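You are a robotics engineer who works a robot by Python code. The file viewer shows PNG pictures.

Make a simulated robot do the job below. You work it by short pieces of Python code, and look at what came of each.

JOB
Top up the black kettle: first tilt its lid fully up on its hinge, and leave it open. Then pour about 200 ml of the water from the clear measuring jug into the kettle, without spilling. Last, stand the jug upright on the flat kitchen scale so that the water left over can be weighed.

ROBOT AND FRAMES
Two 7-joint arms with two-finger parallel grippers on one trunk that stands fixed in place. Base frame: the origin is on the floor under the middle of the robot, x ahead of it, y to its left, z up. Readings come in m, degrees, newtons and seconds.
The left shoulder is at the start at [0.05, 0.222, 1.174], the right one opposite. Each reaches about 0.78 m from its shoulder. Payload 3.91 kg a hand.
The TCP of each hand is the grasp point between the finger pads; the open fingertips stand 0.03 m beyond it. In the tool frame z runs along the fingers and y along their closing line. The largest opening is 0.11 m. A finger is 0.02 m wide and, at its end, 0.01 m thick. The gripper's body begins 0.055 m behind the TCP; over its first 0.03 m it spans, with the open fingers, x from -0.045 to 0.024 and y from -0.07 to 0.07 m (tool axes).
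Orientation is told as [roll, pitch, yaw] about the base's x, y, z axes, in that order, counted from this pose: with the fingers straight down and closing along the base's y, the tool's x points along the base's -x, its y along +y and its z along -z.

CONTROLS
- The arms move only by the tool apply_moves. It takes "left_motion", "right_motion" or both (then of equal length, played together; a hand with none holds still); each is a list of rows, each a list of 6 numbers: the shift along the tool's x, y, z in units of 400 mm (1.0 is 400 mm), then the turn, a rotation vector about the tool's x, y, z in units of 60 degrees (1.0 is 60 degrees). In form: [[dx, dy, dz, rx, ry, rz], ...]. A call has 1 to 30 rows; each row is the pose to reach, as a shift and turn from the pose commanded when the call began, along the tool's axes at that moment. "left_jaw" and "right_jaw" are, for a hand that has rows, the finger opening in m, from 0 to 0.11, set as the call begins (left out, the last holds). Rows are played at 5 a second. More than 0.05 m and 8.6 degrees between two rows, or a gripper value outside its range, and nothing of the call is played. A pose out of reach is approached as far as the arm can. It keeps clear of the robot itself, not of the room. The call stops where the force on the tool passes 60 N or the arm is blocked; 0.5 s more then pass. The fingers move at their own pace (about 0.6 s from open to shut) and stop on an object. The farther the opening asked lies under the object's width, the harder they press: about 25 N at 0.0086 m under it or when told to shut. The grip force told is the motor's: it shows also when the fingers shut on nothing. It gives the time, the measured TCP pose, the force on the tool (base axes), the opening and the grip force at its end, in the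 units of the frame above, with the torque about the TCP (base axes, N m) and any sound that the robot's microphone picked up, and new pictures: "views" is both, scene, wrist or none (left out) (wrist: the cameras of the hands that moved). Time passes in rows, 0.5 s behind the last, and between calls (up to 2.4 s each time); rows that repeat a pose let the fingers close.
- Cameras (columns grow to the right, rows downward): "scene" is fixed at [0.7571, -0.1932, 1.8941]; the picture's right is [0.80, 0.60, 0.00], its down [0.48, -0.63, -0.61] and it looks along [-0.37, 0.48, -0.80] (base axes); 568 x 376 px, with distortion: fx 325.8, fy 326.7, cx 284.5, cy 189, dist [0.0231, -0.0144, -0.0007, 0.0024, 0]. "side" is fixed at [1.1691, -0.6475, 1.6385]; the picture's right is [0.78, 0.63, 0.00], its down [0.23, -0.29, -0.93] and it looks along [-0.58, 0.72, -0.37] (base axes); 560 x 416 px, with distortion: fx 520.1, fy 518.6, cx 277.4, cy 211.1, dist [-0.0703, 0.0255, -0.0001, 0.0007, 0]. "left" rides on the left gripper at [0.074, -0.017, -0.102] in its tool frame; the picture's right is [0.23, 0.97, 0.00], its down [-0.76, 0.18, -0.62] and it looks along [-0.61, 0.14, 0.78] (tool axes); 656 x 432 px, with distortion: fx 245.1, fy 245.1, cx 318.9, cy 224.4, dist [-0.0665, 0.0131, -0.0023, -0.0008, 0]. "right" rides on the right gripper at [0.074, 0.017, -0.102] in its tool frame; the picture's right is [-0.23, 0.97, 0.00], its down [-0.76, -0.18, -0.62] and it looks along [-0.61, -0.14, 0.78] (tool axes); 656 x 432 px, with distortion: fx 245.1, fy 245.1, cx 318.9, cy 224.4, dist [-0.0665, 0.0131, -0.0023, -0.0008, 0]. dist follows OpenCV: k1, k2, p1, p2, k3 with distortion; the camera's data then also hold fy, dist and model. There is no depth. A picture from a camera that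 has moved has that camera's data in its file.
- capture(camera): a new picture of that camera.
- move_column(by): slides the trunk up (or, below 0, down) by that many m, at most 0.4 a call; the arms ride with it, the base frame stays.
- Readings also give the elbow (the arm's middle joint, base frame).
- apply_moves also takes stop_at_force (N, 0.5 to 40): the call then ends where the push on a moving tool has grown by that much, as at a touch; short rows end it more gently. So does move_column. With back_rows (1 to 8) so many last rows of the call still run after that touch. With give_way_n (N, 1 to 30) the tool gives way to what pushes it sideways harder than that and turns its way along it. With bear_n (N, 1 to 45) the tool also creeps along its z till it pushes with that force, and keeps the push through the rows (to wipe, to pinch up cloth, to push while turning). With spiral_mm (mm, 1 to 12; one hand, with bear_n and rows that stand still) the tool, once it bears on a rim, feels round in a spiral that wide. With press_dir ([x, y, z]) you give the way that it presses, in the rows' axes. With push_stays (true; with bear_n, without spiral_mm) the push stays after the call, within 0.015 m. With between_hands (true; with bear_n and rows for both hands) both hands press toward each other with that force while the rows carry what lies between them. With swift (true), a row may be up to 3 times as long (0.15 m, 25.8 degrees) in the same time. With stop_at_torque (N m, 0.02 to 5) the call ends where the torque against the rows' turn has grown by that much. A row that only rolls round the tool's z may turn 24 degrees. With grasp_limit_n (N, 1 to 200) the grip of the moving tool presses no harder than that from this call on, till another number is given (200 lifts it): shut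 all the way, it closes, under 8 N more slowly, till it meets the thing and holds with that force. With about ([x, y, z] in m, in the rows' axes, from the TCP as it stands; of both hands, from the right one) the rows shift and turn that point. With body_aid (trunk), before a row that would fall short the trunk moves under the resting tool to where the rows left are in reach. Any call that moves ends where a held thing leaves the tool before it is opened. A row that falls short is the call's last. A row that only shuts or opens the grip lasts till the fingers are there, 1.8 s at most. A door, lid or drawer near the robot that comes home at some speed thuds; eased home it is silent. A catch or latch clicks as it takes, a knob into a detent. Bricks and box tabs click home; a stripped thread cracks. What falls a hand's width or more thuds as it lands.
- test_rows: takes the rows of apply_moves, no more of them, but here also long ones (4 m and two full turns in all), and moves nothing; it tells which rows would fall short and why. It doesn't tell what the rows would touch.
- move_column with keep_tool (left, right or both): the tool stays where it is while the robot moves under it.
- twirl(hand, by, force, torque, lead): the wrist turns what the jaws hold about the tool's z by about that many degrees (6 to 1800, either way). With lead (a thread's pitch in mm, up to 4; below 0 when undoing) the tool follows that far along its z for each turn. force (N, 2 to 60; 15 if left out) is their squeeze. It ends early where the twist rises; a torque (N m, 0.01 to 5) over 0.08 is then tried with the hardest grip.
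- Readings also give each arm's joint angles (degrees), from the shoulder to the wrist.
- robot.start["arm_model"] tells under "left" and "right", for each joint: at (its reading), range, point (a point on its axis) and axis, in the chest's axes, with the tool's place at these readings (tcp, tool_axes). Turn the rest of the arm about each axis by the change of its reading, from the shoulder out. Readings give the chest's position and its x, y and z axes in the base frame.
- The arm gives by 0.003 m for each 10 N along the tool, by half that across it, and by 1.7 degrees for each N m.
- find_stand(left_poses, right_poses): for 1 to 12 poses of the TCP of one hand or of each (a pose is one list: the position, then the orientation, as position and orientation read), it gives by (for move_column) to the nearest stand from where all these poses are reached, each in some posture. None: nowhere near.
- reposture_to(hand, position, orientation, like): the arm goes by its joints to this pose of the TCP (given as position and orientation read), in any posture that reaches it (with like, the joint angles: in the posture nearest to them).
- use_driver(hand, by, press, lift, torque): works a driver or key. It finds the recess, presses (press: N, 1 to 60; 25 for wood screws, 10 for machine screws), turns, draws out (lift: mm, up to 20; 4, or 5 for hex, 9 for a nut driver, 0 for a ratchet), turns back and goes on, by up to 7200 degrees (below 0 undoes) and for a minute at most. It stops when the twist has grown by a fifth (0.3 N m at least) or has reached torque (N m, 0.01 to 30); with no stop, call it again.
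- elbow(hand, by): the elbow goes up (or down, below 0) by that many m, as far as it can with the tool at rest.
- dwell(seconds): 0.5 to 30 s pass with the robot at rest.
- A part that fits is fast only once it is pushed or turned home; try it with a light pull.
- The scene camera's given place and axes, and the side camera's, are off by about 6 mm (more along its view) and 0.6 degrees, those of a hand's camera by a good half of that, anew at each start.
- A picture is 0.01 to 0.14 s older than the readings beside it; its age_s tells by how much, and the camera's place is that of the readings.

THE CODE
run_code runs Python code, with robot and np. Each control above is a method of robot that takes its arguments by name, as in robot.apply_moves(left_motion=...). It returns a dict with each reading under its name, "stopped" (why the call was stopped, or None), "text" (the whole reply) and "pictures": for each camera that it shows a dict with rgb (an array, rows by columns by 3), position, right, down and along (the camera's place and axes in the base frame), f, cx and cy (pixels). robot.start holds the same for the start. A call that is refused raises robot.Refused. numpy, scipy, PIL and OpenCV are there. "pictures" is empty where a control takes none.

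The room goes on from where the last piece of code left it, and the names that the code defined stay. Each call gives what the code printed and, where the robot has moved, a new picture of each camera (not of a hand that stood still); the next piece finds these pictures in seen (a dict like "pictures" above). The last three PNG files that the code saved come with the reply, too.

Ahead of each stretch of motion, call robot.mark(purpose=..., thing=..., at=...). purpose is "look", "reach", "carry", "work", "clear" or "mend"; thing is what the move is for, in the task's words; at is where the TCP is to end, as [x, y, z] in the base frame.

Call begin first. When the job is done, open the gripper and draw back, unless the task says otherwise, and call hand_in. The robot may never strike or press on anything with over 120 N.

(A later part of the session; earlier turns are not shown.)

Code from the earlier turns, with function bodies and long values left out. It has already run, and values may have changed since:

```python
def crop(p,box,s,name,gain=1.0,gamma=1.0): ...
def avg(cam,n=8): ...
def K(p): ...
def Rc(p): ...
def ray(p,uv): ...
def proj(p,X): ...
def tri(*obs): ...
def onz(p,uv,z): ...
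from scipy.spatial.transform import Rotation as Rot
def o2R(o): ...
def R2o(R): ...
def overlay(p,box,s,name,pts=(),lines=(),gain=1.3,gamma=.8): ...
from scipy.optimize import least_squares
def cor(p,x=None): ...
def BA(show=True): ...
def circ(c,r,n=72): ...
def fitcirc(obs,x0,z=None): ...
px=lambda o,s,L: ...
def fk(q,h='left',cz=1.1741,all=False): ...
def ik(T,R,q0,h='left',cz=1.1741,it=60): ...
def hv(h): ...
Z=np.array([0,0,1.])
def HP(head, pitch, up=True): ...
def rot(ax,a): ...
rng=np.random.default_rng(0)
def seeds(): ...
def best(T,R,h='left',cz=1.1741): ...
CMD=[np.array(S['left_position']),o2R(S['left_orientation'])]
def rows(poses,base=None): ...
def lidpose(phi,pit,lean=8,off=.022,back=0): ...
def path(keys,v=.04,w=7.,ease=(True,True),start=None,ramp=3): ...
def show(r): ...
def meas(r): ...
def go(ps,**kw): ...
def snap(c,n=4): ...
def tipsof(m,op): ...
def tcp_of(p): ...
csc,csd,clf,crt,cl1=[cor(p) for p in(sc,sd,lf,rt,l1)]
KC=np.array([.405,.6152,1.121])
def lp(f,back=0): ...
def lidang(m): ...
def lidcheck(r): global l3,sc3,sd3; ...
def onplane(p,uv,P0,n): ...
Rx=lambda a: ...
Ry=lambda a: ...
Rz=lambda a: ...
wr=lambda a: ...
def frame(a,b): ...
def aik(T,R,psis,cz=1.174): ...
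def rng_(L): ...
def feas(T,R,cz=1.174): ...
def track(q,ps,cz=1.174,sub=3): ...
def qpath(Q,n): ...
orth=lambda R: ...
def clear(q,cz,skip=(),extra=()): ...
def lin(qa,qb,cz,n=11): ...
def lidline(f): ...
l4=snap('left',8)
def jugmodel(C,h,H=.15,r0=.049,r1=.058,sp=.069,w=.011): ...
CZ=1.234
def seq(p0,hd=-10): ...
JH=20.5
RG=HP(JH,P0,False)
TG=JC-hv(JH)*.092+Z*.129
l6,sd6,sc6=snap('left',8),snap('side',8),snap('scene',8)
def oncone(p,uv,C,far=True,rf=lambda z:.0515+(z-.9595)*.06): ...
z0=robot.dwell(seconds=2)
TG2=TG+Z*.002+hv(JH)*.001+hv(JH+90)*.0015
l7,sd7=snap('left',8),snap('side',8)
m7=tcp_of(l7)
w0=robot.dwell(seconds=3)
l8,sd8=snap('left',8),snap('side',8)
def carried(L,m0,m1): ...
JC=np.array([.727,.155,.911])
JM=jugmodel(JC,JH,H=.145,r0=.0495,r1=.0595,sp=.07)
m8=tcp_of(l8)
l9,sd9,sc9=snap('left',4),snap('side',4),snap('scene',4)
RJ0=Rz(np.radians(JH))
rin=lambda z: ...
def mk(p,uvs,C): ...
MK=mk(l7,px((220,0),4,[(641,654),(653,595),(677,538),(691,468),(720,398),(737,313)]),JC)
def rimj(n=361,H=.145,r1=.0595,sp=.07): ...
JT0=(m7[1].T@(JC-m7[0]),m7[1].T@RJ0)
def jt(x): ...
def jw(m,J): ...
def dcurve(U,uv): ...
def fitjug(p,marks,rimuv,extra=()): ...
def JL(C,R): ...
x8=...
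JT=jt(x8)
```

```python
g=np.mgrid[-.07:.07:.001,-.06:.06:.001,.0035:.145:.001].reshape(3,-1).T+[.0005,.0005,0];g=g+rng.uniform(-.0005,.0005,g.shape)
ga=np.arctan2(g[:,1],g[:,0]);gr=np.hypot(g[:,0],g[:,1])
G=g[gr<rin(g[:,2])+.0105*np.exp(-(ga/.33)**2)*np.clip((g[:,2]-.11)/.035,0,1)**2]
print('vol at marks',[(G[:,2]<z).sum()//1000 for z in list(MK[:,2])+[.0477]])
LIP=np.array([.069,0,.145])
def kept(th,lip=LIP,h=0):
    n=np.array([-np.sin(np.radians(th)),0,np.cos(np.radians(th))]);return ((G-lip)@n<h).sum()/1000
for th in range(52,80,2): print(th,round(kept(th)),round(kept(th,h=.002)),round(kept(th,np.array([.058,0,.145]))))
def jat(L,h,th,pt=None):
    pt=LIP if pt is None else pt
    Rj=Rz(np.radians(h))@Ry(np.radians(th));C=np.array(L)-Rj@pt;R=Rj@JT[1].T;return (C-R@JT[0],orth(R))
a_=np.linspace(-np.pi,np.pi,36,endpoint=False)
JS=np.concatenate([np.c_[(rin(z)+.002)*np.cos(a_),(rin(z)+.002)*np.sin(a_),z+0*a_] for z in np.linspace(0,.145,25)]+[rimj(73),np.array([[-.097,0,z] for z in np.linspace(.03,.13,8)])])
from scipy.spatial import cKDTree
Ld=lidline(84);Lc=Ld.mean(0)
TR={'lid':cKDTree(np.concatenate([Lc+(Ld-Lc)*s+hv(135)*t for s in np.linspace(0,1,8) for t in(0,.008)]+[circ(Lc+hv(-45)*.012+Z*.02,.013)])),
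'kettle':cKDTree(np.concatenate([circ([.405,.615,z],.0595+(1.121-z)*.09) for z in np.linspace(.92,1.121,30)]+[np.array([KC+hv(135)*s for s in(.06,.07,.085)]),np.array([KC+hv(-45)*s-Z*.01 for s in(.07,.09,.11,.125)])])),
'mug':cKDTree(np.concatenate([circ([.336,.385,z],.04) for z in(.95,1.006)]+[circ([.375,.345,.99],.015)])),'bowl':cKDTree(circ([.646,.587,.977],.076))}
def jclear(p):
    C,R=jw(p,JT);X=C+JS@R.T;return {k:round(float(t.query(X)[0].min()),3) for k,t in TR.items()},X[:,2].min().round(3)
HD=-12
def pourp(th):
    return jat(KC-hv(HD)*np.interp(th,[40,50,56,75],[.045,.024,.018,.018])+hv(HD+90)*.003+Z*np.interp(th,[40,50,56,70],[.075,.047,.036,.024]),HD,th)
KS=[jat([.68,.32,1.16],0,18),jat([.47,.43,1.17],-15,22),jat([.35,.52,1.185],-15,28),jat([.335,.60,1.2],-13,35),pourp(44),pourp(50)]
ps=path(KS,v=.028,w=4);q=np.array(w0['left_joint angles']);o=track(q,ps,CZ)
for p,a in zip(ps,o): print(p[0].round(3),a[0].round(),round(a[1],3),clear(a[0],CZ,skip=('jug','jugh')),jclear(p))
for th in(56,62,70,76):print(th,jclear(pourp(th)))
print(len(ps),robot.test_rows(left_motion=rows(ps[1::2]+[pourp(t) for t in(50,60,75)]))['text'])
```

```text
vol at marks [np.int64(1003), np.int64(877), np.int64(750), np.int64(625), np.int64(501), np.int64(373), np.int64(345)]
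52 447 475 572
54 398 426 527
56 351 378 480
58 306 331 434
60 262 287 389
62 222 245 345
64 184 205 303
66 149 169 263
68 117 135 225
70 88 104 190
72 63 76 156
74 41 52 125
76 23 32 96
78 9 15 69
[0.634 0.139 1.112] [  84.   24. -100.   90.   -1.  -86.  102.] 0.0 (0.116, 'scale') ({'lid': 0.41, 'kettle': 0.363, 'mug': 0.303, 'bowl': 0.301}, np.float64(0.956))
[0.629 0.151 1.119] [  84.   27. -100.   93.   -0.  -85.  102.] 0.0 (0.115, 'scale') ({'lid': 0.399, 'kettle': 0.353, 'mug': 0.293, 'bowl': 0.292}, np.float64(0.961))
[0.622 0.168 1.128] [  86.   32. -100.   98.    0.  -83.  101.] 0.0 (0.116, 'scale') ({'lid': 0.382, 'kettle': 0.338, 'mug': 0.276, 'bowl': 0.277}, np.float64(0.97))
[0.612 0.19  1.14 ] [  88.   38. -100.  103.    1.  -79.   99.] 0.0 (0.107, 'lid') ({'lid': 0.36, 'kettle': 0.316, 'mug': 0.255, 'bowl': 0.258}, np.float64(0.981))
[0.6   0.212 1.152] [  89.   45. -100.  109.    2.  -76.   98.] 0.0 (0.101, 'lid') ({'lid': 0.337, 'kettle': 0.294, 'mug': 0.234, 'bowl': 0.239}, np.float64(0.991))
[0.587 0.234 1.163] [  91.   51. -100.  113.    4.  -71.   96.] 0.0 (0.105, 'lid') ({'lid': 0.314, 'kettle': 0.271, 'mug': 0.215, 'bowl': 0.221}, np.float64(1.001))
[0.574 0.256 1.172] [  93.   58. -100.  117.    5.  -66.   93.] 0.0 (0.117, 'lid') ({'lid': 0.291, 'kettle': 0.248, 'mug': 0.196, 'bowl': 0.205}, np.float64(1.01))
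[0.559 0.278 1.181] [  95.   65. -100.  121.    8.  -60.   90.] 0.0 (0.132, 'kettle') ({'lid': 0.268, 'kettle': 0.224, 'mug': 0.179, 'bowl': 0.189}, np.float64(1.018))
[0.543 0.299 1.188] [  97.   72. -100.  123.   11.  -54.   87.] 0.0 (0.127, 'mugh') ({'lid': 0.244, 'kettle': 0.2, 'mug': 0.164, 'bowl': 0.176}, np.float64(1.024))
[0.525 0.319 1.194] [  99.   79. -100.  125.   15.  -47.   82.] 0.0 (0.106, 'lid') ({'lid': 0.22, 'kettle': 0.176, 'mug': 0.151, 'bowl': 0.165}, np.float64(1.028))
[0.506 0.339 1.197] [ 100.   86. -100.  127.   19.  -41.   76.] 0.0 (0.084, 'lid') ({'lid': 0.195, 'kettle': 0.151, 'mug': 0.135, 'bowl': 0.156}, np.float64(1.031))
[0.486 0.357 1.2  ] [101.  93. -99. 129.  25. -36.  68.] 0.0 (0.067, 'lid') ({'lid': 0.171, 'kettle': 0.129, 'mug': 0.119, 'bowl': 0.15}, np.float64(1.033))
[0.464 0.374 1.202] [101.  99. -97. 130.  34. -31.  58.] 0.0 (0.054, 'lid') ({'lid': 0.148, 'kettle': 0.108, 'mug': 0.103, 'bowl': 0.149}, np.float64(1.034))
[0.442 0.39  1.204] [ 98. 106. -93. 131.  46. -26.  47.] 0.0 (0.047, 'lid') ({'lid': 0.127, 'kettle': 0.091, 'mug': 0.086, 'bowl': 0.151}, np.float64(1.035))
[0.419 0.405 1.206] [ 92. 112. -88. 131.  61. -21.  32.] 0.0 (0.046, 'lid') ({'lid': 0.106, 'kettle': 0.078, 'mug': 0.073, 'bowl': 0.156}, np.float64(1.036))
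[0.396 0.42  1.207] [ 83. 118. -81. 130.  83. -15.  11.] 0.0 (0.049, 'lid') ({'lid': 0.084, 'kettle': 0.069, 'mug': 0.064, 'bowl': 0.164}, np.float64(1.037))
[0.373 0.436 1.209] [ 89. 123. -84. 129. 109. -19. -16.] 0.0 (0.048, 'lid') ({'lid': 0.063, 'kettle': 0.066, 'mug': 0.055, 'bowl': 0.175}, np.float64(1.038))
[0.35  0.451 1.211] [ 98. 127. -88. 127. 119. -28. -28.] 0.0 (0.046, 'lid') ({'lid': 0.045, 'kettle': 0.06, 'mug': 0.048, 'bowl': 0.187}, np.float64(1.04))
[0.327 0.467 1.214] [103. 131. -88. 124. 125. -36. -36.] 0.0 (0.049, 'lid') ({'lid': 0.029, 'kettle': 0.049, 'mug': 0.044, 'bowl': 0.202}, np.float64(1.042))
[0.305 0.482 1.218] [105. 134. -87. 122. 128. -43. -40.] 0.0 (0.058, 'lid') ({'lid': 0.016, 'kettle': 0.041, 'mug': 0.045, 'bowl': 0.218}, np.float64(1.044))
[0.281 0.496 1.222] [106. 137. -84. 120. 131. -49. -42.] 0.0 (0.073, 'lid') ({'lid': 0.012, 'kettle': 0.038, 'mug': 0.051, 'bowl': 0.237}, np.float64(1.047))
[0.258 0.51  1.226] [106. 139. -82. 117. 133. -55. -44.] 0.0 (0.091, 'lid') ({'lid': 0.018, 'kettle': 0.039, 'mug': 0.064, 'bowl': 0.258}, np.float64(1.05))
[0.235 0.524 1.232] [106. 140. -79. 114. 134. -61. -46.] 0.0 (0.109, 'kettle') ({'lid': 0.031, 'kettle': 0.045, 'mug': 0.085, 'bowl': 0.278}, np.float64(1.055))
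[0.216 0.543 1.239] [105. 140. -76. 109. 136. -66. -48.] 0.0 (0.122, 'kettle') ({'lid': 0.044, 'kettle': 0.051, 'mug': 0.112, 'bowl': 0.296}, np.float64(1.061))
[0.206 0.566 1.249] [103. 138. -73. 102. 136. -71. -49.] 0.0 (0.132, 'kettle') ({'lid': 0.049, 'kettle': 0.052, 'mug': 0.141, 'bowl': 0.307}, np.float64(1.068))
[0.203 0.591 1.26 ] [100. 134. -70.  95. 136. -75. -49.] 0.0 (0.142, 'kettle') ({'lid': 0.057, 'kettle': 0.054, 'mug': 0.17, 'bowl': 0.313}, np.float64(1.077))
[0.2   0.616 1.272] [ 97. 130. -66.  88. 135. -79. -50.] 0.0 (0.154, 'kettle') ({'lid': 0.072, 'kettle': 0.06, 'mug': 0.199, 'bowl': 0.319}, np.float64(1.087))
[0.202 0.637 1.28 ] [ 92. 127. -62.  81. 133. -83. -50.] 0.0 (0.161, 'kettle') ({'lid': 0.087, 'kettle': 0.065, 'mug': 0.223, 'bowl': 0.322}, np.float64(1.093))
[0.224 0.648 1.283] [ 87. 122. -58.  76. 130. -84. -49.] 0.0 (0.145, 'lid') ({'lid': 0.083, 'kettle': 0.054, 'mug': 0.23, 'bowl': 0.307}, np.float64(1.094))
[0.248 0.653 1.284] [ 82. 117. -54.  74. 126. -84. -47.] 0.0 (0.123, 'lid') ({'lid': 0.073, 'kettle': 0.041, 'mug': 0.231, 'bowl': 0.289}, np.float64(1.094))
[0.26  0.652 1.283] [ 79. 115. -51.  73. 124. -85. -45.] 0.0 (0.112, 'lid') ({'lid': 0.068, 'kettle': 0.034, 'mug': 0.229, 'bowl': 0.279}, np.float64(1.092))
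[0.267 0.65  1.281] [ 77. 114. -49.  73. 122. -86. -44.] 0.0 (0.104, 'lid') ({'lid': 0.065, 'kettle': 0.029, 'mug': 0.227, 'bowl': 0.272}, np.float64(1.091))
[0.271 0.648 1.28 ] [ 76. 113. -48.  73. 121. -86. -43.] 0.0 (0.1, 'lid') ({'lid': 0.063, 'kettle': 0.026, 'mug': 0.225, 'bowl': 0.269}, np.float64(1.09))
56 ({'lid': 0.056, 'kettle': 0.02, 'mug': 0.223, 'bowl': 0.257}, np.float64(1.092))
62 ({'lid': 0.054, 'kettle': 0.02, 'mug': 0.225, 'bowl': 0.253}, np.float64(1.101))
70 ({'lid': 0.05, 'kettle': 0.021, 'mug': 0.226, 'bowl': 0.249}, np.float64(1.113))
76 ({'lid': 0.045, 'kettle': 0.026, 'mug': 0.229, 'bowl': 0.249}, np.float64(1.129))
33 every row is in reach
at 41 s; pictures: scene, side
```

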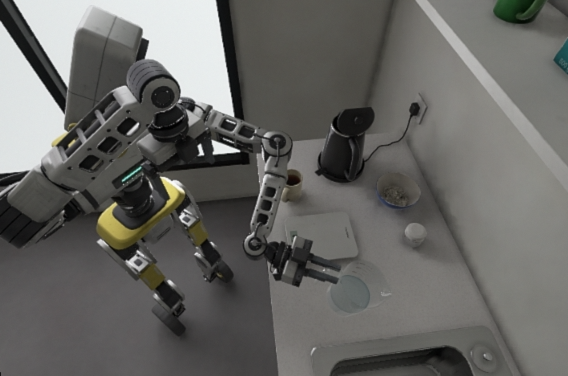

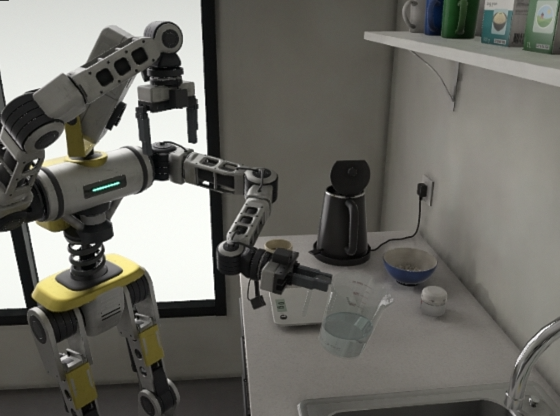

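```python
KS=[jat([.67,.30,1.21],0,20),jat([.47,.40,1.25],-16,26),jat([.335,.51,1.24],-16,32),jat([.335,.605,1.215],-13,39),pourp(46),pourp(50)]
ps=path(KS,v=.034,w=4,ramp=3);o=track(q,ps,CZ)
for p,a in zip(ps,o): print(p[0].round(3),a[0].round(),round(a[1],3),clear(a[0],CZ,skip=('jug','jugh')),jclear(p))
print(len(ps),robot.test_rows(left_motion=rows(ps[:30]))['text'],robot.test_rows(left_motion=rows(ps[1::2]+[pourp(t) for t in(50,60,75)]))['text'])
SCc=np.mean([onz(csc,uv,.9275) for uv in [(284.5,216.5),(346,210.5),(359,255.5),(291,263)]],0);print(SCc)
for ph in (20,30):
    SP=SCc+hv(45)*.012
    back=[pourp(50),KS[3],KS[2],KS[1],jat(SP+Z*.12,0,8,np.zeros(3)),jat(SP+Z*.03,ph,0,np.zeros(3)),jat(SP,ph,0,np.zeros(3))]
    back.append((back[-1][0]-hv(ph)*.06,back[-1][1]))
    ks=KS+[pourp(70)]+back
    print(ph,robot.test_rows(left_motion=rows(ks))['text']);qq=q
    for a,b in zip([tuple(CMD)]+ks,ks):
        o=track(qq,path([b],start=a,ease=(0,0)),CZ);qq=o[-1][0];print('    ',qq.round(),round(max(x[1] for x in o),3),o[-1][2].round(2),o[-1][3].round(2),min(clear(x[0],CZ,skip=('jug','jugh')) for x in o))
```

```text
[0.633 0.139 1.115] [  84.   24. -100.   90.   -0.  -86.  102.] 0.0 (0.118, 'scale') ({'lid': 0.41, 'kettle': 0.363, 'mug': 0.302, 'bowl': 0.302}, np.float64(0.958))
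[0.628 0.15  1.126] [  85.   27. -100.   94.    1.  -85.  101.] 0.0 (0.122, 'scale') ({'lid': 0.398, 'kettle': 0.354, 'mug': 0.292, 'bowl': 0.293}, np.float64(0.968))
[0.619 0.166 1.142] [ 87.  33. -99.  99.   2. -83.  99.] 0.0 (0.118, 'lid') ({'lid': 0.38, 'kettle': 0.338, 'mug': 0.276, 'bowl': 0.28}, np.float64(0.983))
[0.606 0.188 1.163] [ 90.  39. -98. 106.   5. -80.  96.] 0.0 (0.105, 'lid') ({'lid': 0.357, 'kettle': 0.316, 'mug': 0.257, 'bowl': 0.263}, np.float64(1.002))
[0.591 0.21  1.183] [ 93.  46. -97. 112.   8. -76.  93.] 0.0 (0.102, 'lid') ({'lid': 0.333, 'kettle': 0.292, 'mug': 0.238, 'bowl': 0.248}, np.float64(1.02))
[0.575 0.231 1.202] [ 96.  53. -96. 117.  12. -72.  90.] 0.0 (0.109, 'lid') ({'lid': 0.309, 'kettle': 0.268, 'mug': 0.22, 'bowl': 0.235}, np.float64(1.038))
[0.558 0.253 1.219] [ 99.  61. -95. 121.  17. -67.  85.] 0.0 (0.113, 'rhand') ({'lid': 0.284, 'kettle': 0.242, 'mug': 0.204, 'bowl': 0.224}, np.float64(1.053))
[0.539 0.275 1.234] [102.  68. -95. 124.  23. -61.  79.] 0.0 (0.126, 'rhand') ({'lid': 0.257, 'kettle': 0.216, 'mug': 0.189, 'bowl': 0.216}, np.float64(1.067))
[0.519 0.297 1.248] [105.  76. -94. 127.  31. -55.  72.] 0.0 (0.131, 'lid') ({'lid': 0.23, 'kettle': 0.19, 'mug': 0.177, 'bowl': 0.21}, np.float64(1.079))
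[0.496 0.319 1.259] [108.  83. -93. 128.  40. -51.  63.] 0.0 (0.112, 'lid') ({'lid': 0.202, 'kettle': 0.164, 'mug': 0.167, 'bowl': 0.207}, np.float64(1.089))
[0.472 0.339 1.27 ] [110.  90. -91. 130.  50. -48.  52.] 0.0 (0.099, 'lid') ({'lid': 0.176, 'kettle': 0.142, 'mug': 0.158, 'bowl': 0.208}, np.float64(1.098))
[0.447 0.357 1.279] [112.  97. -88. 130.  62. -46.  40.] 0.0 (0.092, 'lid') ({'lid': 0.148, 'kettle': 0.125, 'mug': 0.151, 'bowl': 0.212}, np.float64(1.106))
[0.421 0.375 1.287] [114. 103. -85. 130.  75. -47.  28.] 0.0 (0.091, 'lid') ({'lid': 0.122, 'kettle': 0.114, 'mug': 0.15, 'bowl': 0.22}, np.float64(1.114))
[0.394 0.393 1.294] [116. 108. -83. 129.  87. -49.  16.] 0.0 (0.096, 'lid') ({'lid': 0.098, 'kettle': 0.109, 'mug': 0.142, 'bowl': 0.23}, np.float64(1.12))
[0.367 0.412 1.3  ] [118. 113. -80. 127.  98. -53.   5.] 0.0 (0.091, 'lid') ({'lid': 0.078, 'kettle': 0.105, 'mug': 0.132, 'bowl': 0.242}, np.float64(1.124))
[0.341 0.431 1.304] [121. 116. -78. 124. 106. -59.  -4.] 0.0 (0.089, 'lid') ({'lid': 0.063, 'kettle': 0.091, 'mug': 0.125, 'bowl': 0.255}, np.float64(1.127))
[0.315 0.451 1.306] [122. 120. -76. 121. 112. -65. -10.] 0.0 (0.091, 'lid') ({'lid': 0.052, 'kettle': 0.08, 'mug': 0.124, 'bowl': 0.268}, np.float64(1.128))
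[0.287 0.468 1.308] [123. 122. -73. 119. 115. -72. -14.] 0.0 (0.101, 'lid') ({'lid': 0.051, 'kettle': 0.078, 'mug': 0.124, 'bowl': 0.286}, np.float64(1.128))
[0.259 0.485 1.309] [124. 125. -70. 116. 118. -78. -17.] 0.0 (0.117, 'lid') ({'lid': 0.058, 'kettle': 0.083, 'mug': 0.128, 'bowl': 0.307}, np.float64(1.129))
[0.231 0.503 1.31 ] [124. 126. -67. 112. 120. -84. -20.] 0.0 (0.135, 'lid') ({'lid': 0.068, 'kettle': 0.091, 'mug': 0.139, 'bowl': 0.329}, np.float64(1.128))
[0.207 0.525 1.311] [124. 126. -64. 106. 121. -90. -24.] 0.0 (0.153, 'lid') ({'lid': 0.076, 'kettle': 0.099, 'mug': 0.157, 'bowl': 0.347}, np.float64(1.128))
[0.198 0.556 1.311] [122. 124. -62.  99. 120. -94. -28.] 0.0 (0.16, 'lid') ({'lid': 0.073, 'kettle': 0.096, 'mug': 0.18, 'bowl': 0.353}, np.float64(1.127))
[0.199 0.588 1.309] [119. 121. -61.  90. 117. -97. -32.] 0.0 (0.162, 'lid') ({'lid': 0.069, 'kettle': 0.088, 'mug': 0.202, 'bowl': 0.347}, np.float64(1.123))
[0.202 0.621 1.306] [116. 117. -59.  82. 114. -99. -37.] 0.0 (0.166, 'lid') ({'lid': 0.079, 'kettle': 0.083, 'mug': 0.225, 'bowl': 0.339}, np.float64(1.118))
[0.213 0.642 1.299] [ 114.  113.  -59.   76.  110. -100.  -40.] 0.0 (0.158, 'lid') ({'lid': 0.087, 'kettle': 0.072, 'mug': 0.237, 'bowl': 0.324}, np.float64(1.109))
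[0.243 0.65  1.287] [112. 110. -61.  74. 107. -98. -40.] 0.0 (0.128, 'lid') ({'lid': 0.075, 'kettle': 0.046, 'mug': 0.232, 'bowl': 0.294}, np.float64(1.096))
[0.26  0.651 1.281] [110. 107. -62.  73. 105. -98. -39.] 0.0 (0.111, 'lid') ({'lid': 0.068, 'kettle': 0.033, 'mug': 0.228, 'bowl': 0.278}, np.float64(1.091))
[0.268 0.649 1.28 ] [109. 106. -61.  73. 104. -98. -38.] 0.0 (0.104, 'lid') ({'lid': 0.064, 'kettle': 0.028, 'mug': 0.226, 'bowl': 0.271}, np.float64(1.09))
[0.271 0.648 1.28 ] [109. 105. -61.  73. 103. -99. -38.] 0.0 (0.1, 'lid') ({'lid': 0.063, 'kettle': 0.026, 'mug': 0.225, 'bowl': 0.269}, np.float64(1.09))
29 every row is in reach every row is in reach
[0.52435  0.295725 0.9275  ]
20 every row is in reach
     [106.  77. -94. 127.  32. -54.  71.] 0.0 [0.13 0.51 1.26] [0.33 0.3  1.29] (0.101, 'lid')
     [121. 118. -77. 122. 111. -62.  -8.] 0.0 [-0.06  0.49  1.17] [0.15 0.49 1.37] (0.086, 'lid')
     [122. 125. -62. 100. 121. -93. -28.] 0.0 [-0.09  0.48  1.16] [0.03 0.6  1.39] (0.093, 'lid')
     [ 114.  115.  -58.   78.  112. -100.  -39.] 0.0 [-0.06  0.5   1.2 ] [0.05 0.67 1.41] (0.159, 'lid')
     [110. 109. -61.  74. 106. -97. -40.] 0.0 [-0.03  0.51  1.22] [0.11 0.68 1.4 ] (0.116, 'lid')
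     [108. 106. -61.  73. 104. -99. -38.] 0.0 [-0.01  0.51  1.22] [0.14 0.68 1.41] (0.1, 'lid')
     [ 129.   86.  -78.   62.   84. -115.  -35.] 0.001 [0.08 0.52 1.26] [0.24 0.65 1.46] (0.06, 'lid')
     [ 134.  103.  -76.   73.   95. -105.  -37.] 0.0 [0.01 0.52 1.2 ] [0.14 0.68 1.41] (0.073, 'lid')
     [ 139.  110.  -68.   78.   99. -111.  -36.] 0.0 [-0.01  0.51  1.17] [0.05 0.67 1.41] (0.133, 'lid')
     [ 145.  119.  -70.  100.  111. -106.  -22.] 0.0 [-0.03  0.49  1.13] [0.03 0.6  1.39] (0.159, 'lid')
     [145. 117. -92. 122. 103. -73.  -5.] 0.0 [-0.02  0.5   1.14] [0.15 0.49 1.37] (0.09, 'lid')
     [ 134.   86. -146.  140.  -12.  -53.  101.] 0.0 [0.08 0.52 1.24] [0.27 0.3  1.19] (0.085, 'lid')
     [  96.   49. -139.  131.  -24. -110.  125.] 0.0 [0.25 0.44 1.24] [0.27 0.21 1.07] (0.048, 'mug')
     [  91.   47. -140.  127.  -26. -112.  128.] 0.0 [0.26 0.43 1.22] [0.27 0.21 1.04] (0.023, 'mugh')
     [  65.   55. -118.  135.  -45. -114.  109.] 0.0 [0.21 0.46 1.15] [0.21 0.19 1.04] (0.033, 'mug')
30 every row is in reach
     [106.  77. -94. 127.  32. -54.  71.] 0.0 [0.13 0.51 1.26] [0.33 0.3  1.29] (0.101, 'lid')
     [121. 118. -77. 122. 111. -62.  -8.] 0.0 [-0.06  0.49  1.17] [0.15 0.49 1.37] (0.086, 'lid')
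     [122. 125. -62. 100. 121. -93. -28.] 0.0 [-0.09  0.48  1.16] [0.03 0.6  1.39] (0.093, 'lid')
     [ 114.  115.  -58.   78.  112. -100.  -39.] 0.0 [-0.06  0.5   1.2 ] [0.05 0.67 1.41] (0.159, 'lid')
     [110. 109. -61.  74. 106. -97. -40.] 0.0 [-0.03  0.51  1.22] [0.11 0.68 1.4 ] (0.116, 'lid')
     [108. 106. -61.  73. 104. -99. -38.] 0.0 [-0.01  0.51  1.22] [0.14 0.68 1.41] (0.1, 'lid')
     [ 129.   86.  -78.   62.   84. -115.  -35.] 0.001 [0.08 0.52 1.26] [0.24 0.65 1.46] (0.06, 'lid')
     [ 134.  103.  -76.   73.   95. -105.  -37.] 0.0 [0.01 0.52 1.2 ] [0.14 0.68 1.41] (0.073, 'lid')
     [ 139.  110.  -68.   78.   99. -111.  -36.] 0.0 [-0.01  0.51  1.17] [0.05 0.67 1.41] (0.133, 'lid')
     [ 145.  119.  -70.  100.  111. -106.  -22.] 0.0 [-0.03  0.49  1.13] [0.03 0.6  1.39] (0.159, 'lid')
     [145. 117. -92. 122. 103. -73.  -5.] 0.0 [-0.02  0.5   1.14] [0.15 0.49 1.37] (0.09, 'lid')
     [ 134.   86. -146.  140.  -12.  -53.  101.] 0.0 [0.08 0.52 1.24] [0.27 0.3  1.19] (0.085, 'lid')
     [  64.   50. -100.  126.  -34. -112.  101.] 0.0 [0.23 0.44 1.14] [0.29 0.17 1.07] (0.056, 'scale')
     [  61.   49. -102.  122.  -36. -112.  105.] 0.0 [0.23 0.43 1.13] [0.29 0.17 1.04] (0.032, 'scale')
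     [  40.   45.  -86.  129.  -53. -114.   90.] 0.0 [0.19 0.42 1.06] [0.24 0.14 1.04] (0.048, 'mug')
at 41 s; pictures: scene, side
```

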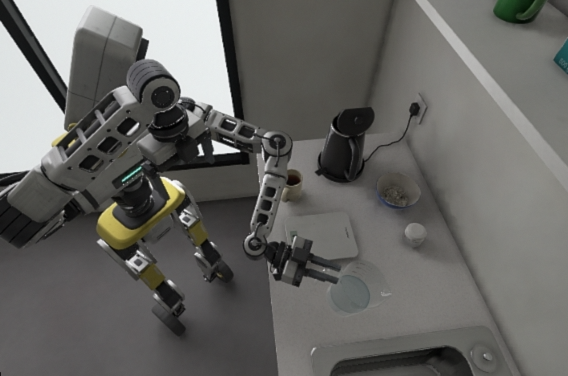

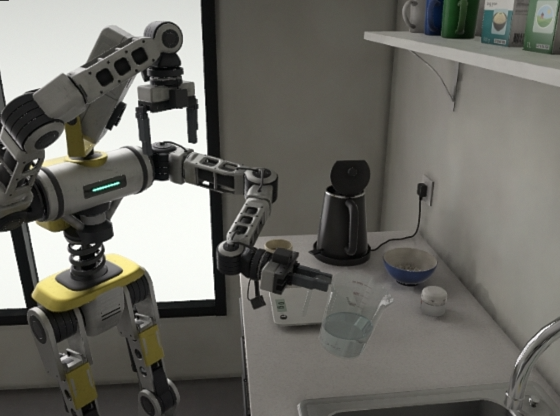

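```python
KS=[jat([.67,.30,1.21],0,22),jat([.47,.40,1.25],-16,27),jat([.335,.51,1.24],-16,32),jat([.335,.605,1.215],-13,38),pourp(42)]
ps=path(KS,v=.032,w=4,ramp=3);t=robot.test_rows(left_motion=rows(ps))['text'];print(len(ps),t)
assert t.startswith('every')
robot.mark(purpose='carry',thing='measuring jug',at=ps[-1][0].tolist())
r=go(ps)
w1=robot.dwell(seconds=3);show(w1)
def view(box=(220,0,450,260)):
    global lx,sdx,scx,mx
    lx,sdx,scx=snap('left',4),snap('side',4),snap('scene',4);mx=tcp_of(lx)
    C,R=jw(mx,JT);print('tilt',np.degrees(np.arccos(R[2,2])).round(1),'roll',np.degrees(R[2,1]).round(1),'lip-KC',(C+R@LIP-KC).round(4))
    L=JL(C,R)+[circ(KC,.0595)];lip=C+R@LIP;dn=[lip[0],lip[1],KC[2]]
    overlay(cor(lx),box,4,'a.png',[lip,dn],L,2,.9)
    crop(lx,box,4,'b.png',2,.8)
    overlay(cor(sdx),(270,115,390,225),8,'c.png',[lip],L[:2],1.8,.9)
view()
```

```text
29 every row is in reach
t 47.5 stop None | position=[0.2401, 0.6547, 1.2845] orientation=[0.9, -54.9, -12.8] ft_force=[-0.7, -0.6, -4.8] wrist_torque=[0.0, 0.04, 0.01] opening=0.022 finger_force=25.0 joint angles=[115.5, 110.8, -63.9, 73.9, 107.6, -97.2, -41.3] elbow=[-0.0327, 0.507, 1.2034] chest [0.0001, 0.0006, 1.2337]
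  err [ 0.      0.0004 -0.0006] [ 0.18 -0.57 -0.1 ]
t 50.6 stop None | position=[0.2407, 0.6553, 1.2843] orientation=[0.0, -54.5, -12.1] ft_force=[0.4, 0.2, -4.5] mean force=[-0.06, 0.05, -5.06] wrist_torque=[-0.01, 0.06, 0.0] opening=0.022 finger_force=24.9 joint angles=[115.2, 110.4, -63.3, 73.4, 107.4, -97.8, -41.0] elbow=[-0.0318, 0.5074, 1.2065] chest [0.0001, 0.0006, 1.2337]
tilt 42.1 roll -0.1 lip-KC [-0.0385  0.0097  0.0699]
at 51 s; pictures: scene, left, side, a.png, b.png, c.png
```

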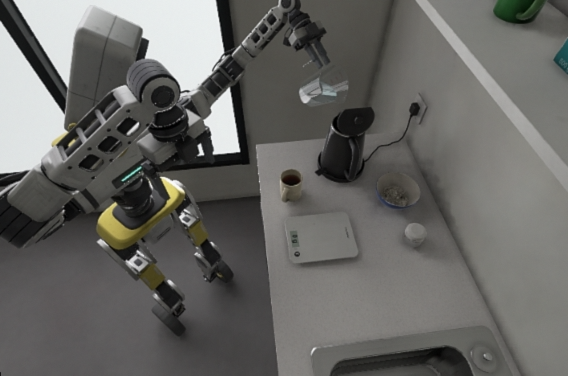

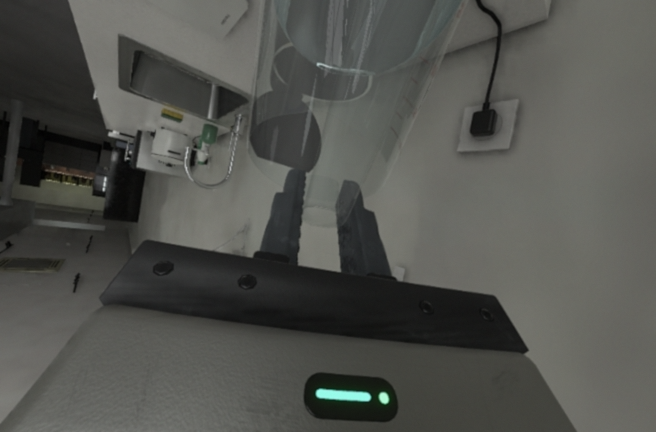

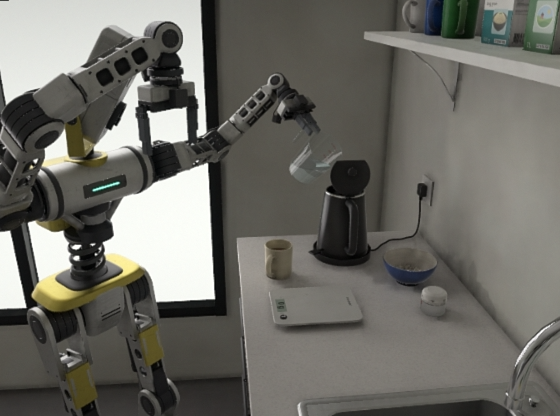

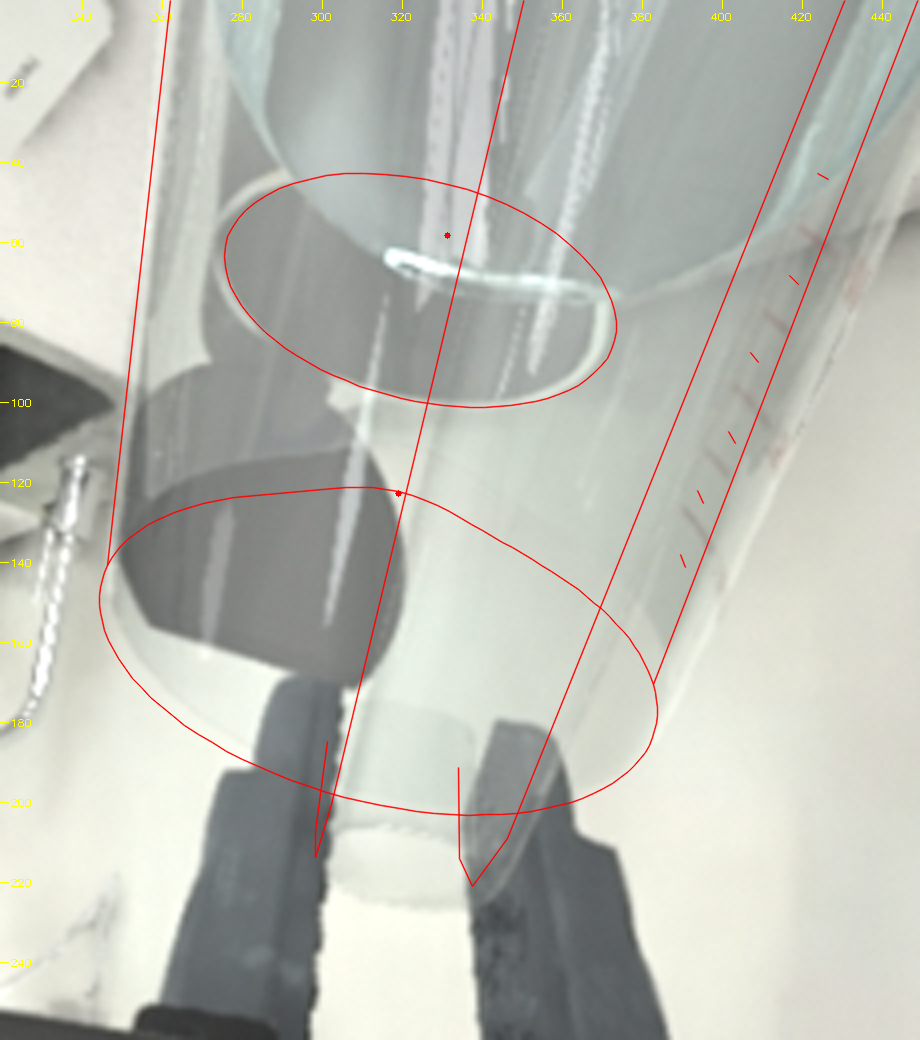

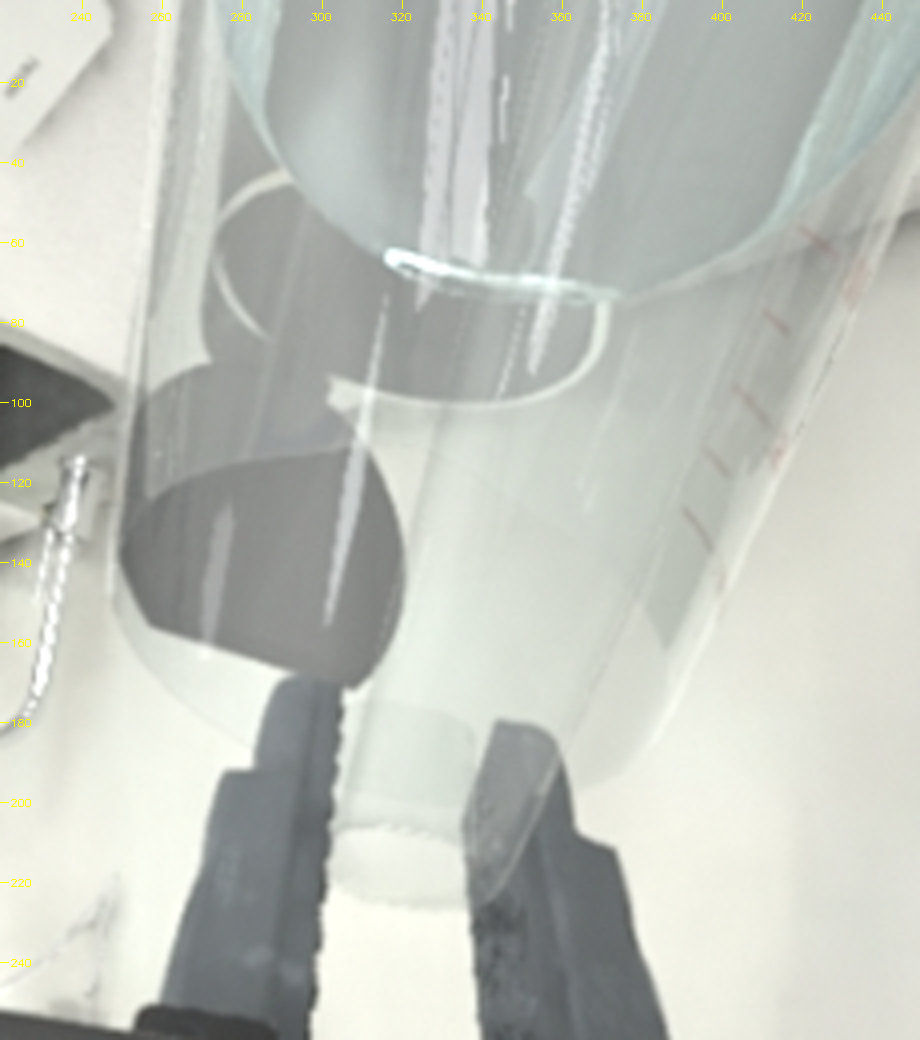

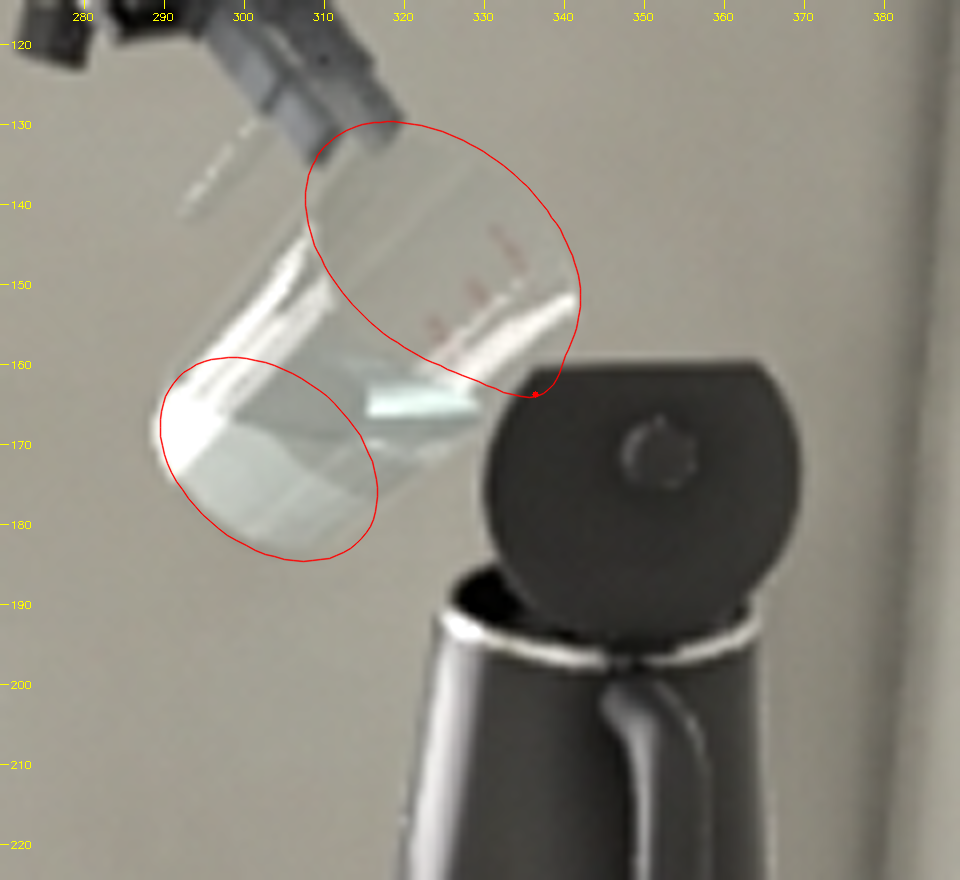

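```python
xa=fitjug(lx,dict(enumerate(px((220,0),4,[(697,528),(716,462),(751,404),(776,322),(817,241)]))),px((220,0),4,[(170,484),(250,459),(340,450),(610,562),(160,678),(230,735),(610,780)]))
JT=jt(xa)
C,R=jw(CMD,JT);th0=np.degrees(np.arccos(R[2,2]));print(th0,C+R@LIP-KC)
print(fitcirc([(cor(lx),px((220,0),4,[(275,179),(222,220),(217,265),(255,325),(400,398),(500,403),(580,372),(601,320)]))],[.4,.6,1.12,.06],z=1.121))
def pourp(th):
    return jat(KC-hv(HD)*np.interp(th,[40,50,56,75],[.045,.022,.012,.012])+hv(HD+90)*.001+Z*np.interp(th,[40,50,56,70],[.075,.048,.039,.026]),HD,th)
ps=path([pourp(50),pourp(54)],v=.01,w=1.8,ease=(1,0),ramp=2)+[pourp(t) for t in np.arange(54.8,62.1,.6)]
print(len(ps),[jclear(p)[0]['kettle'] for p in ps]);t=robot.test_rows(left_motion=rows(ps+[pourp(68),pourp(75)]))['text'];print(t)
assert t.startswith('every') and 14<np.degrees(xa[1])<18
robot.mark(purpose='work',thing='pour water from the measuring jug into the kettle',at=pourp(68)[0].tolist())
r=go(ps)
d=robot.dwell(seconds=1.5);show(d)
d=robot.dwell(seconds=3);show(d)
view()
```

```text
rot [ 0.2  16.88 -0.89] shift [ 0.      0.0006 -0.0009] [ 0.7  0.3  0.7  0.6  0.   0.1 -0.1 -0.2  0.2  0.1 -0.3 -0.1  0.6 -0.8  0.8  0.  -2.   0.   0.6 -0.2  0.2 -0.8]
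46.326684151812444 [-0.04476388  0.01361977  0.05996959]
(array([0.4035, 0.6117, 1.125 , 0.0589]), array([ 0.5,  0.1, -0.5, -0.4,  0.5,  0.4,  0.3, -0.5]))
20 [0.045, 0.04, 0.034, 0.029, 0.025, 0.022, 0.021, 0.021, 0.02, 0.019, 0.019, 0.02, 0.02, 0.02, 0.02, 0.02, 0.02, 0.02, 0.02, 0.02]
every row is in reach
t 55.6 stop None | position=[0.3058, 0.6381, 1.2879] orientation=[0.7, -38.7, -13.3] ft_force=[0.3, 0.2, -4.2] wrist_torque=[-0.02, -0.07, 0.0] opening=0.022 finger_force=24.7 joint angles=[108.8, 96.0, -58.7, 69.5, 94.6, -105.2, -34.9] elbow=[0.0326, 0.5212, 1.2391] chest [0.0001, 0.0006, 1.2337]
  err [0.0004 0.0002 0.0001] [ 0.   -0.   -0.03]
t 57.1 stop None | position=[0.3058, 0.6382, 1.2878] orientation=[0.7, -38.7, -13.3] ft_force=[-1.4, -0.6, -4.2] mean force=[0.08, -0.09, -4.39] wrist_torque=[-0.02, -0.06, 0.02] opening=0.022 finger_force=24.8 joint angles=[108.7, 96.0, -58.7, 69.5, 94.6, -105.2, -35.0] elbow=[0.0326, 0.5212, 1.2391] chest [0.0001, 0.0005, 1.2337]
t 60.2 stop None | position=[0.3058, 0.6382, 1.2878] orientation=[0.7, -38.7, -13.3] ft_force=[0.9, 1.2, -4.0] mean force=[0.02, -0.03, -4.23] wrist_torque=[-0.01, -0.04, 0.01] opening=0.022 finger_force=24.4 joint angles=[108.7, 96.0, -58.7, 69.4, 94.5, -105.2, -35.0] elbow=[0.0326, 0.5212, 1.2391] chest [0.0001, 0.0005, 1.2337]
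tilt 61.9 roll 0.0 lip-KC [-0.0114  0.0036  0.0336]
at 61 s; pictures: scene, left, side, a.png, b.png, c.png
```

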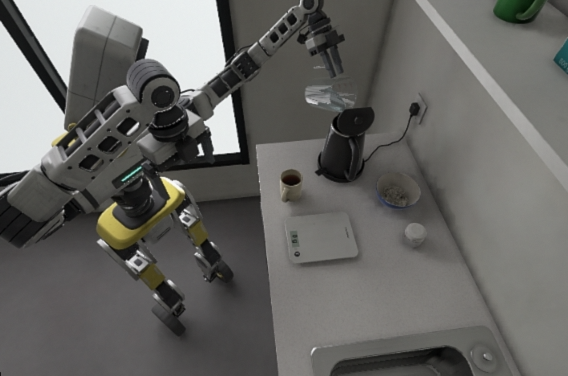

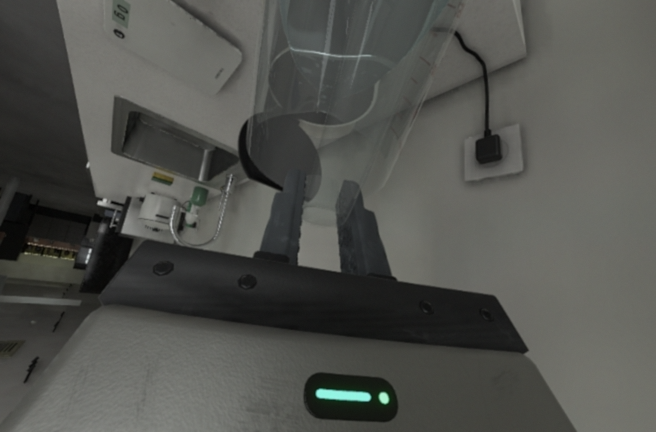

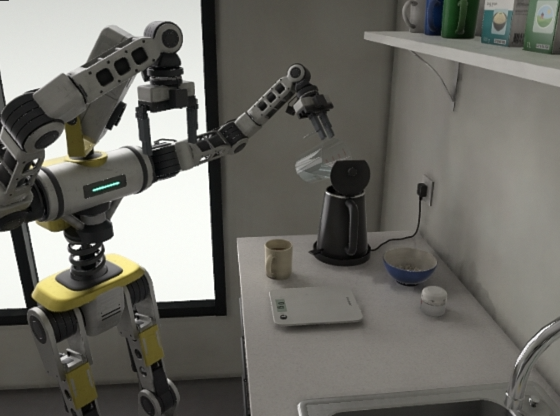

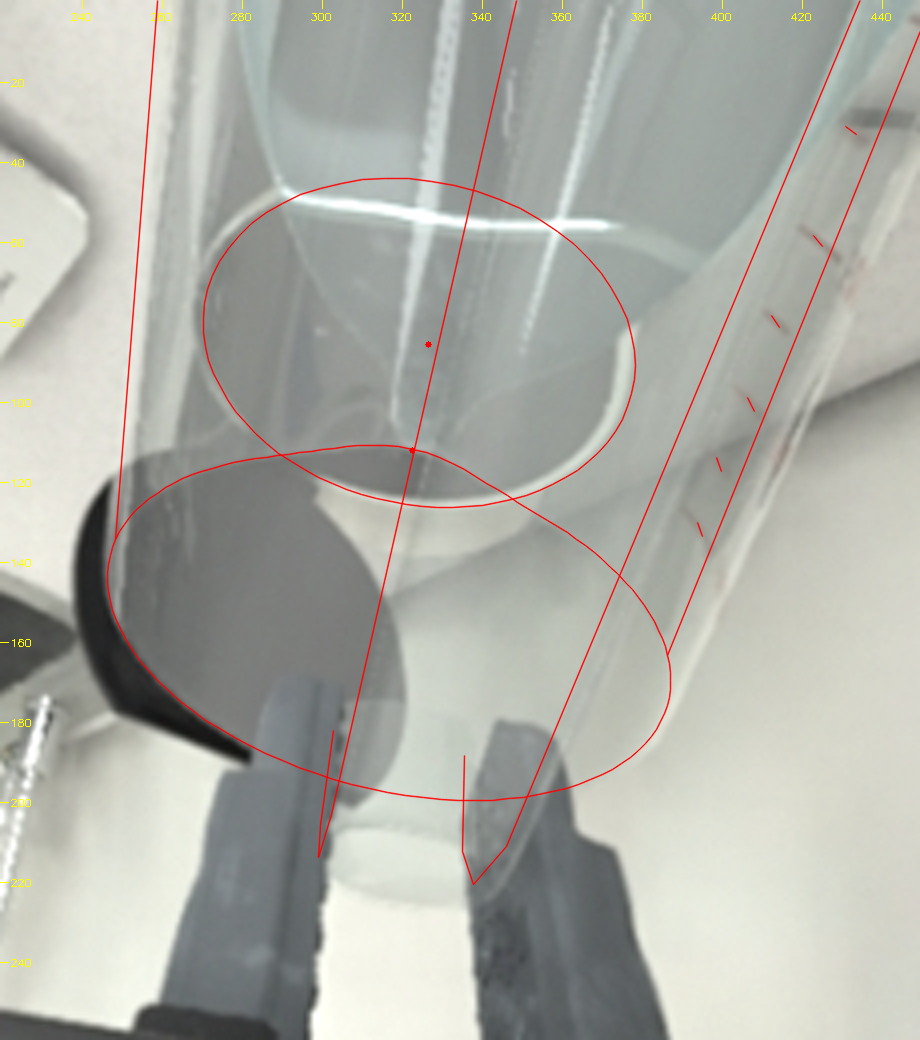

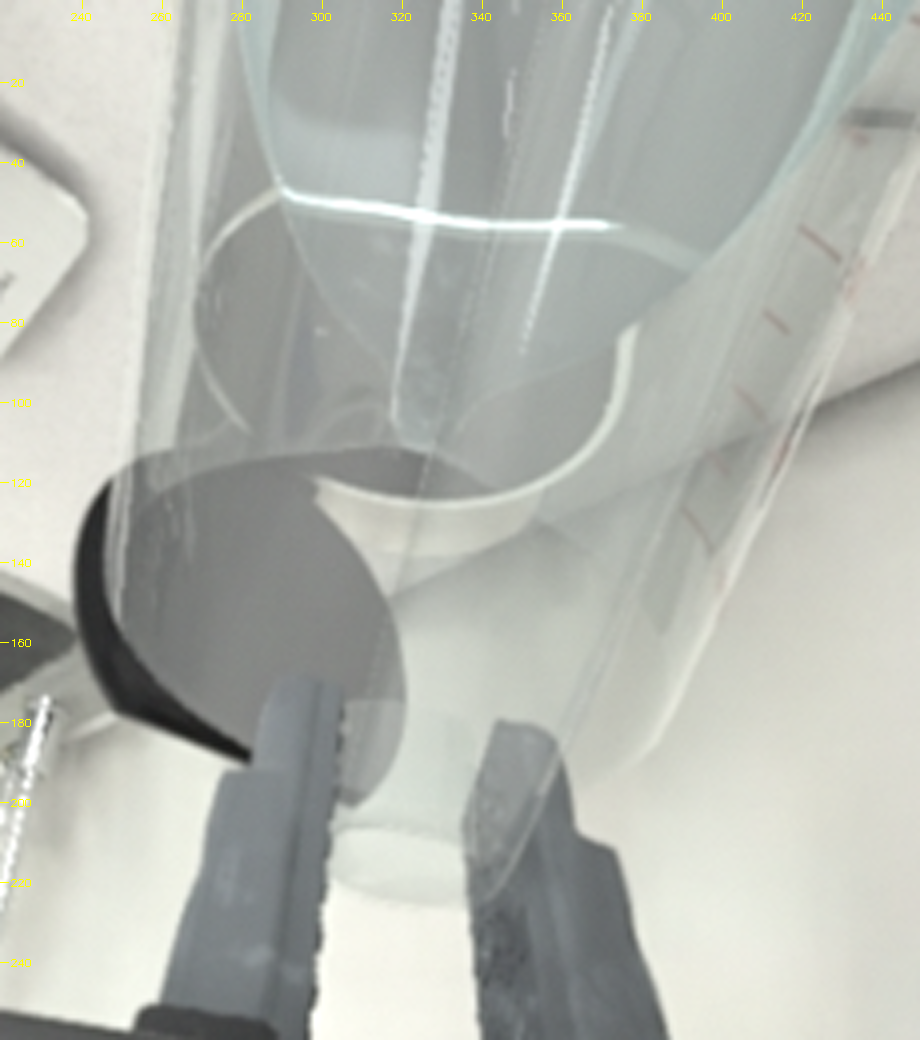

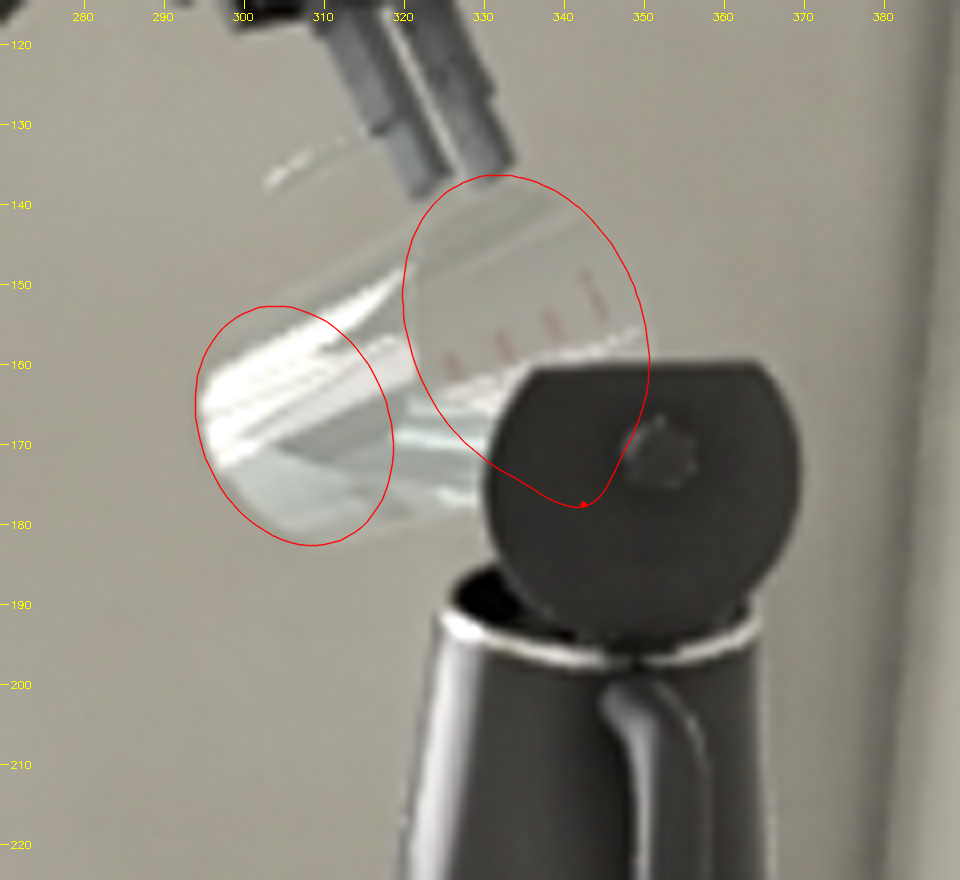

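```python
r=go([pourp(t) for t in np.arange(62.5,68.1,.5)])
d=robot.dwell(seconds=2);show(d)
d=robot.dwell(seconds=3);show(d)
print('poured',(5.02+d['left_mean force'][2])/9.81*1000)
view()
```

```text
t 66.5 stop None | position=[0.3195, 0.6364, 1.2914] orientation=[0.5, -33.0, -13.0] ft_force=[0.7, -1.0, -3.9] wrist_torque=[-0.03, -0.09, -0.04] opening=0.022 finger_force=24.8 joint angles=[108.6, 90.2, -56.5, 65.8, 88.1, -110.6, -34.6] elbow=[0.0587, 0.5199, 1.2469] chest [0.0, 0.0004, 1.2337]
  err [-0.      0.0015  0.0004] [-0.1  -0.28  0.16]
t 68.5 stop None | position=[0.3197, 0.6363, 1.2913] orientation=[0.6, -33.0, -13.2] ft_force=[-0.7, -0.1, -3.2] mean force=[0.14, 0.08, -3.41] wrist_torque=[-0.03, -0.08, 0.0] opening=0.022 finger_force=25.3 joint angles=[108.6, 90.2, -56.5, 65.8, 88.1, -110.6, -34.6] elbow=[0.0633, 0.5183, 1.2461] chest [0.0, 0.0004, 1.2337]
t 71.6 stop None | position=[0.3197, 0.6363, 1.2913] orientation=[0.6, -33.0, -13.2] ft_force=[0.8, -0.2, -2.8] mean force=[0.02, -0.01, -3.15] wrist_torque=[0.02, -0.07, 0.0] opening=0.022 finger_force=24.8 joint angles=[108.6, 90.2, -56.5, 65.8, 88.1, -110.6, -34.6] elbow=[0.0633, 0.5183, 1.2461] chest [0.0, 0.0004, 1.2337]
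poured 190.62181447502545
tilt 67.8 roll -0.0 lip-KC [-0.0108  0.0022  0.0289]
at 73 s; pictures: scene, left, side, a.png, b.png, c.png
```

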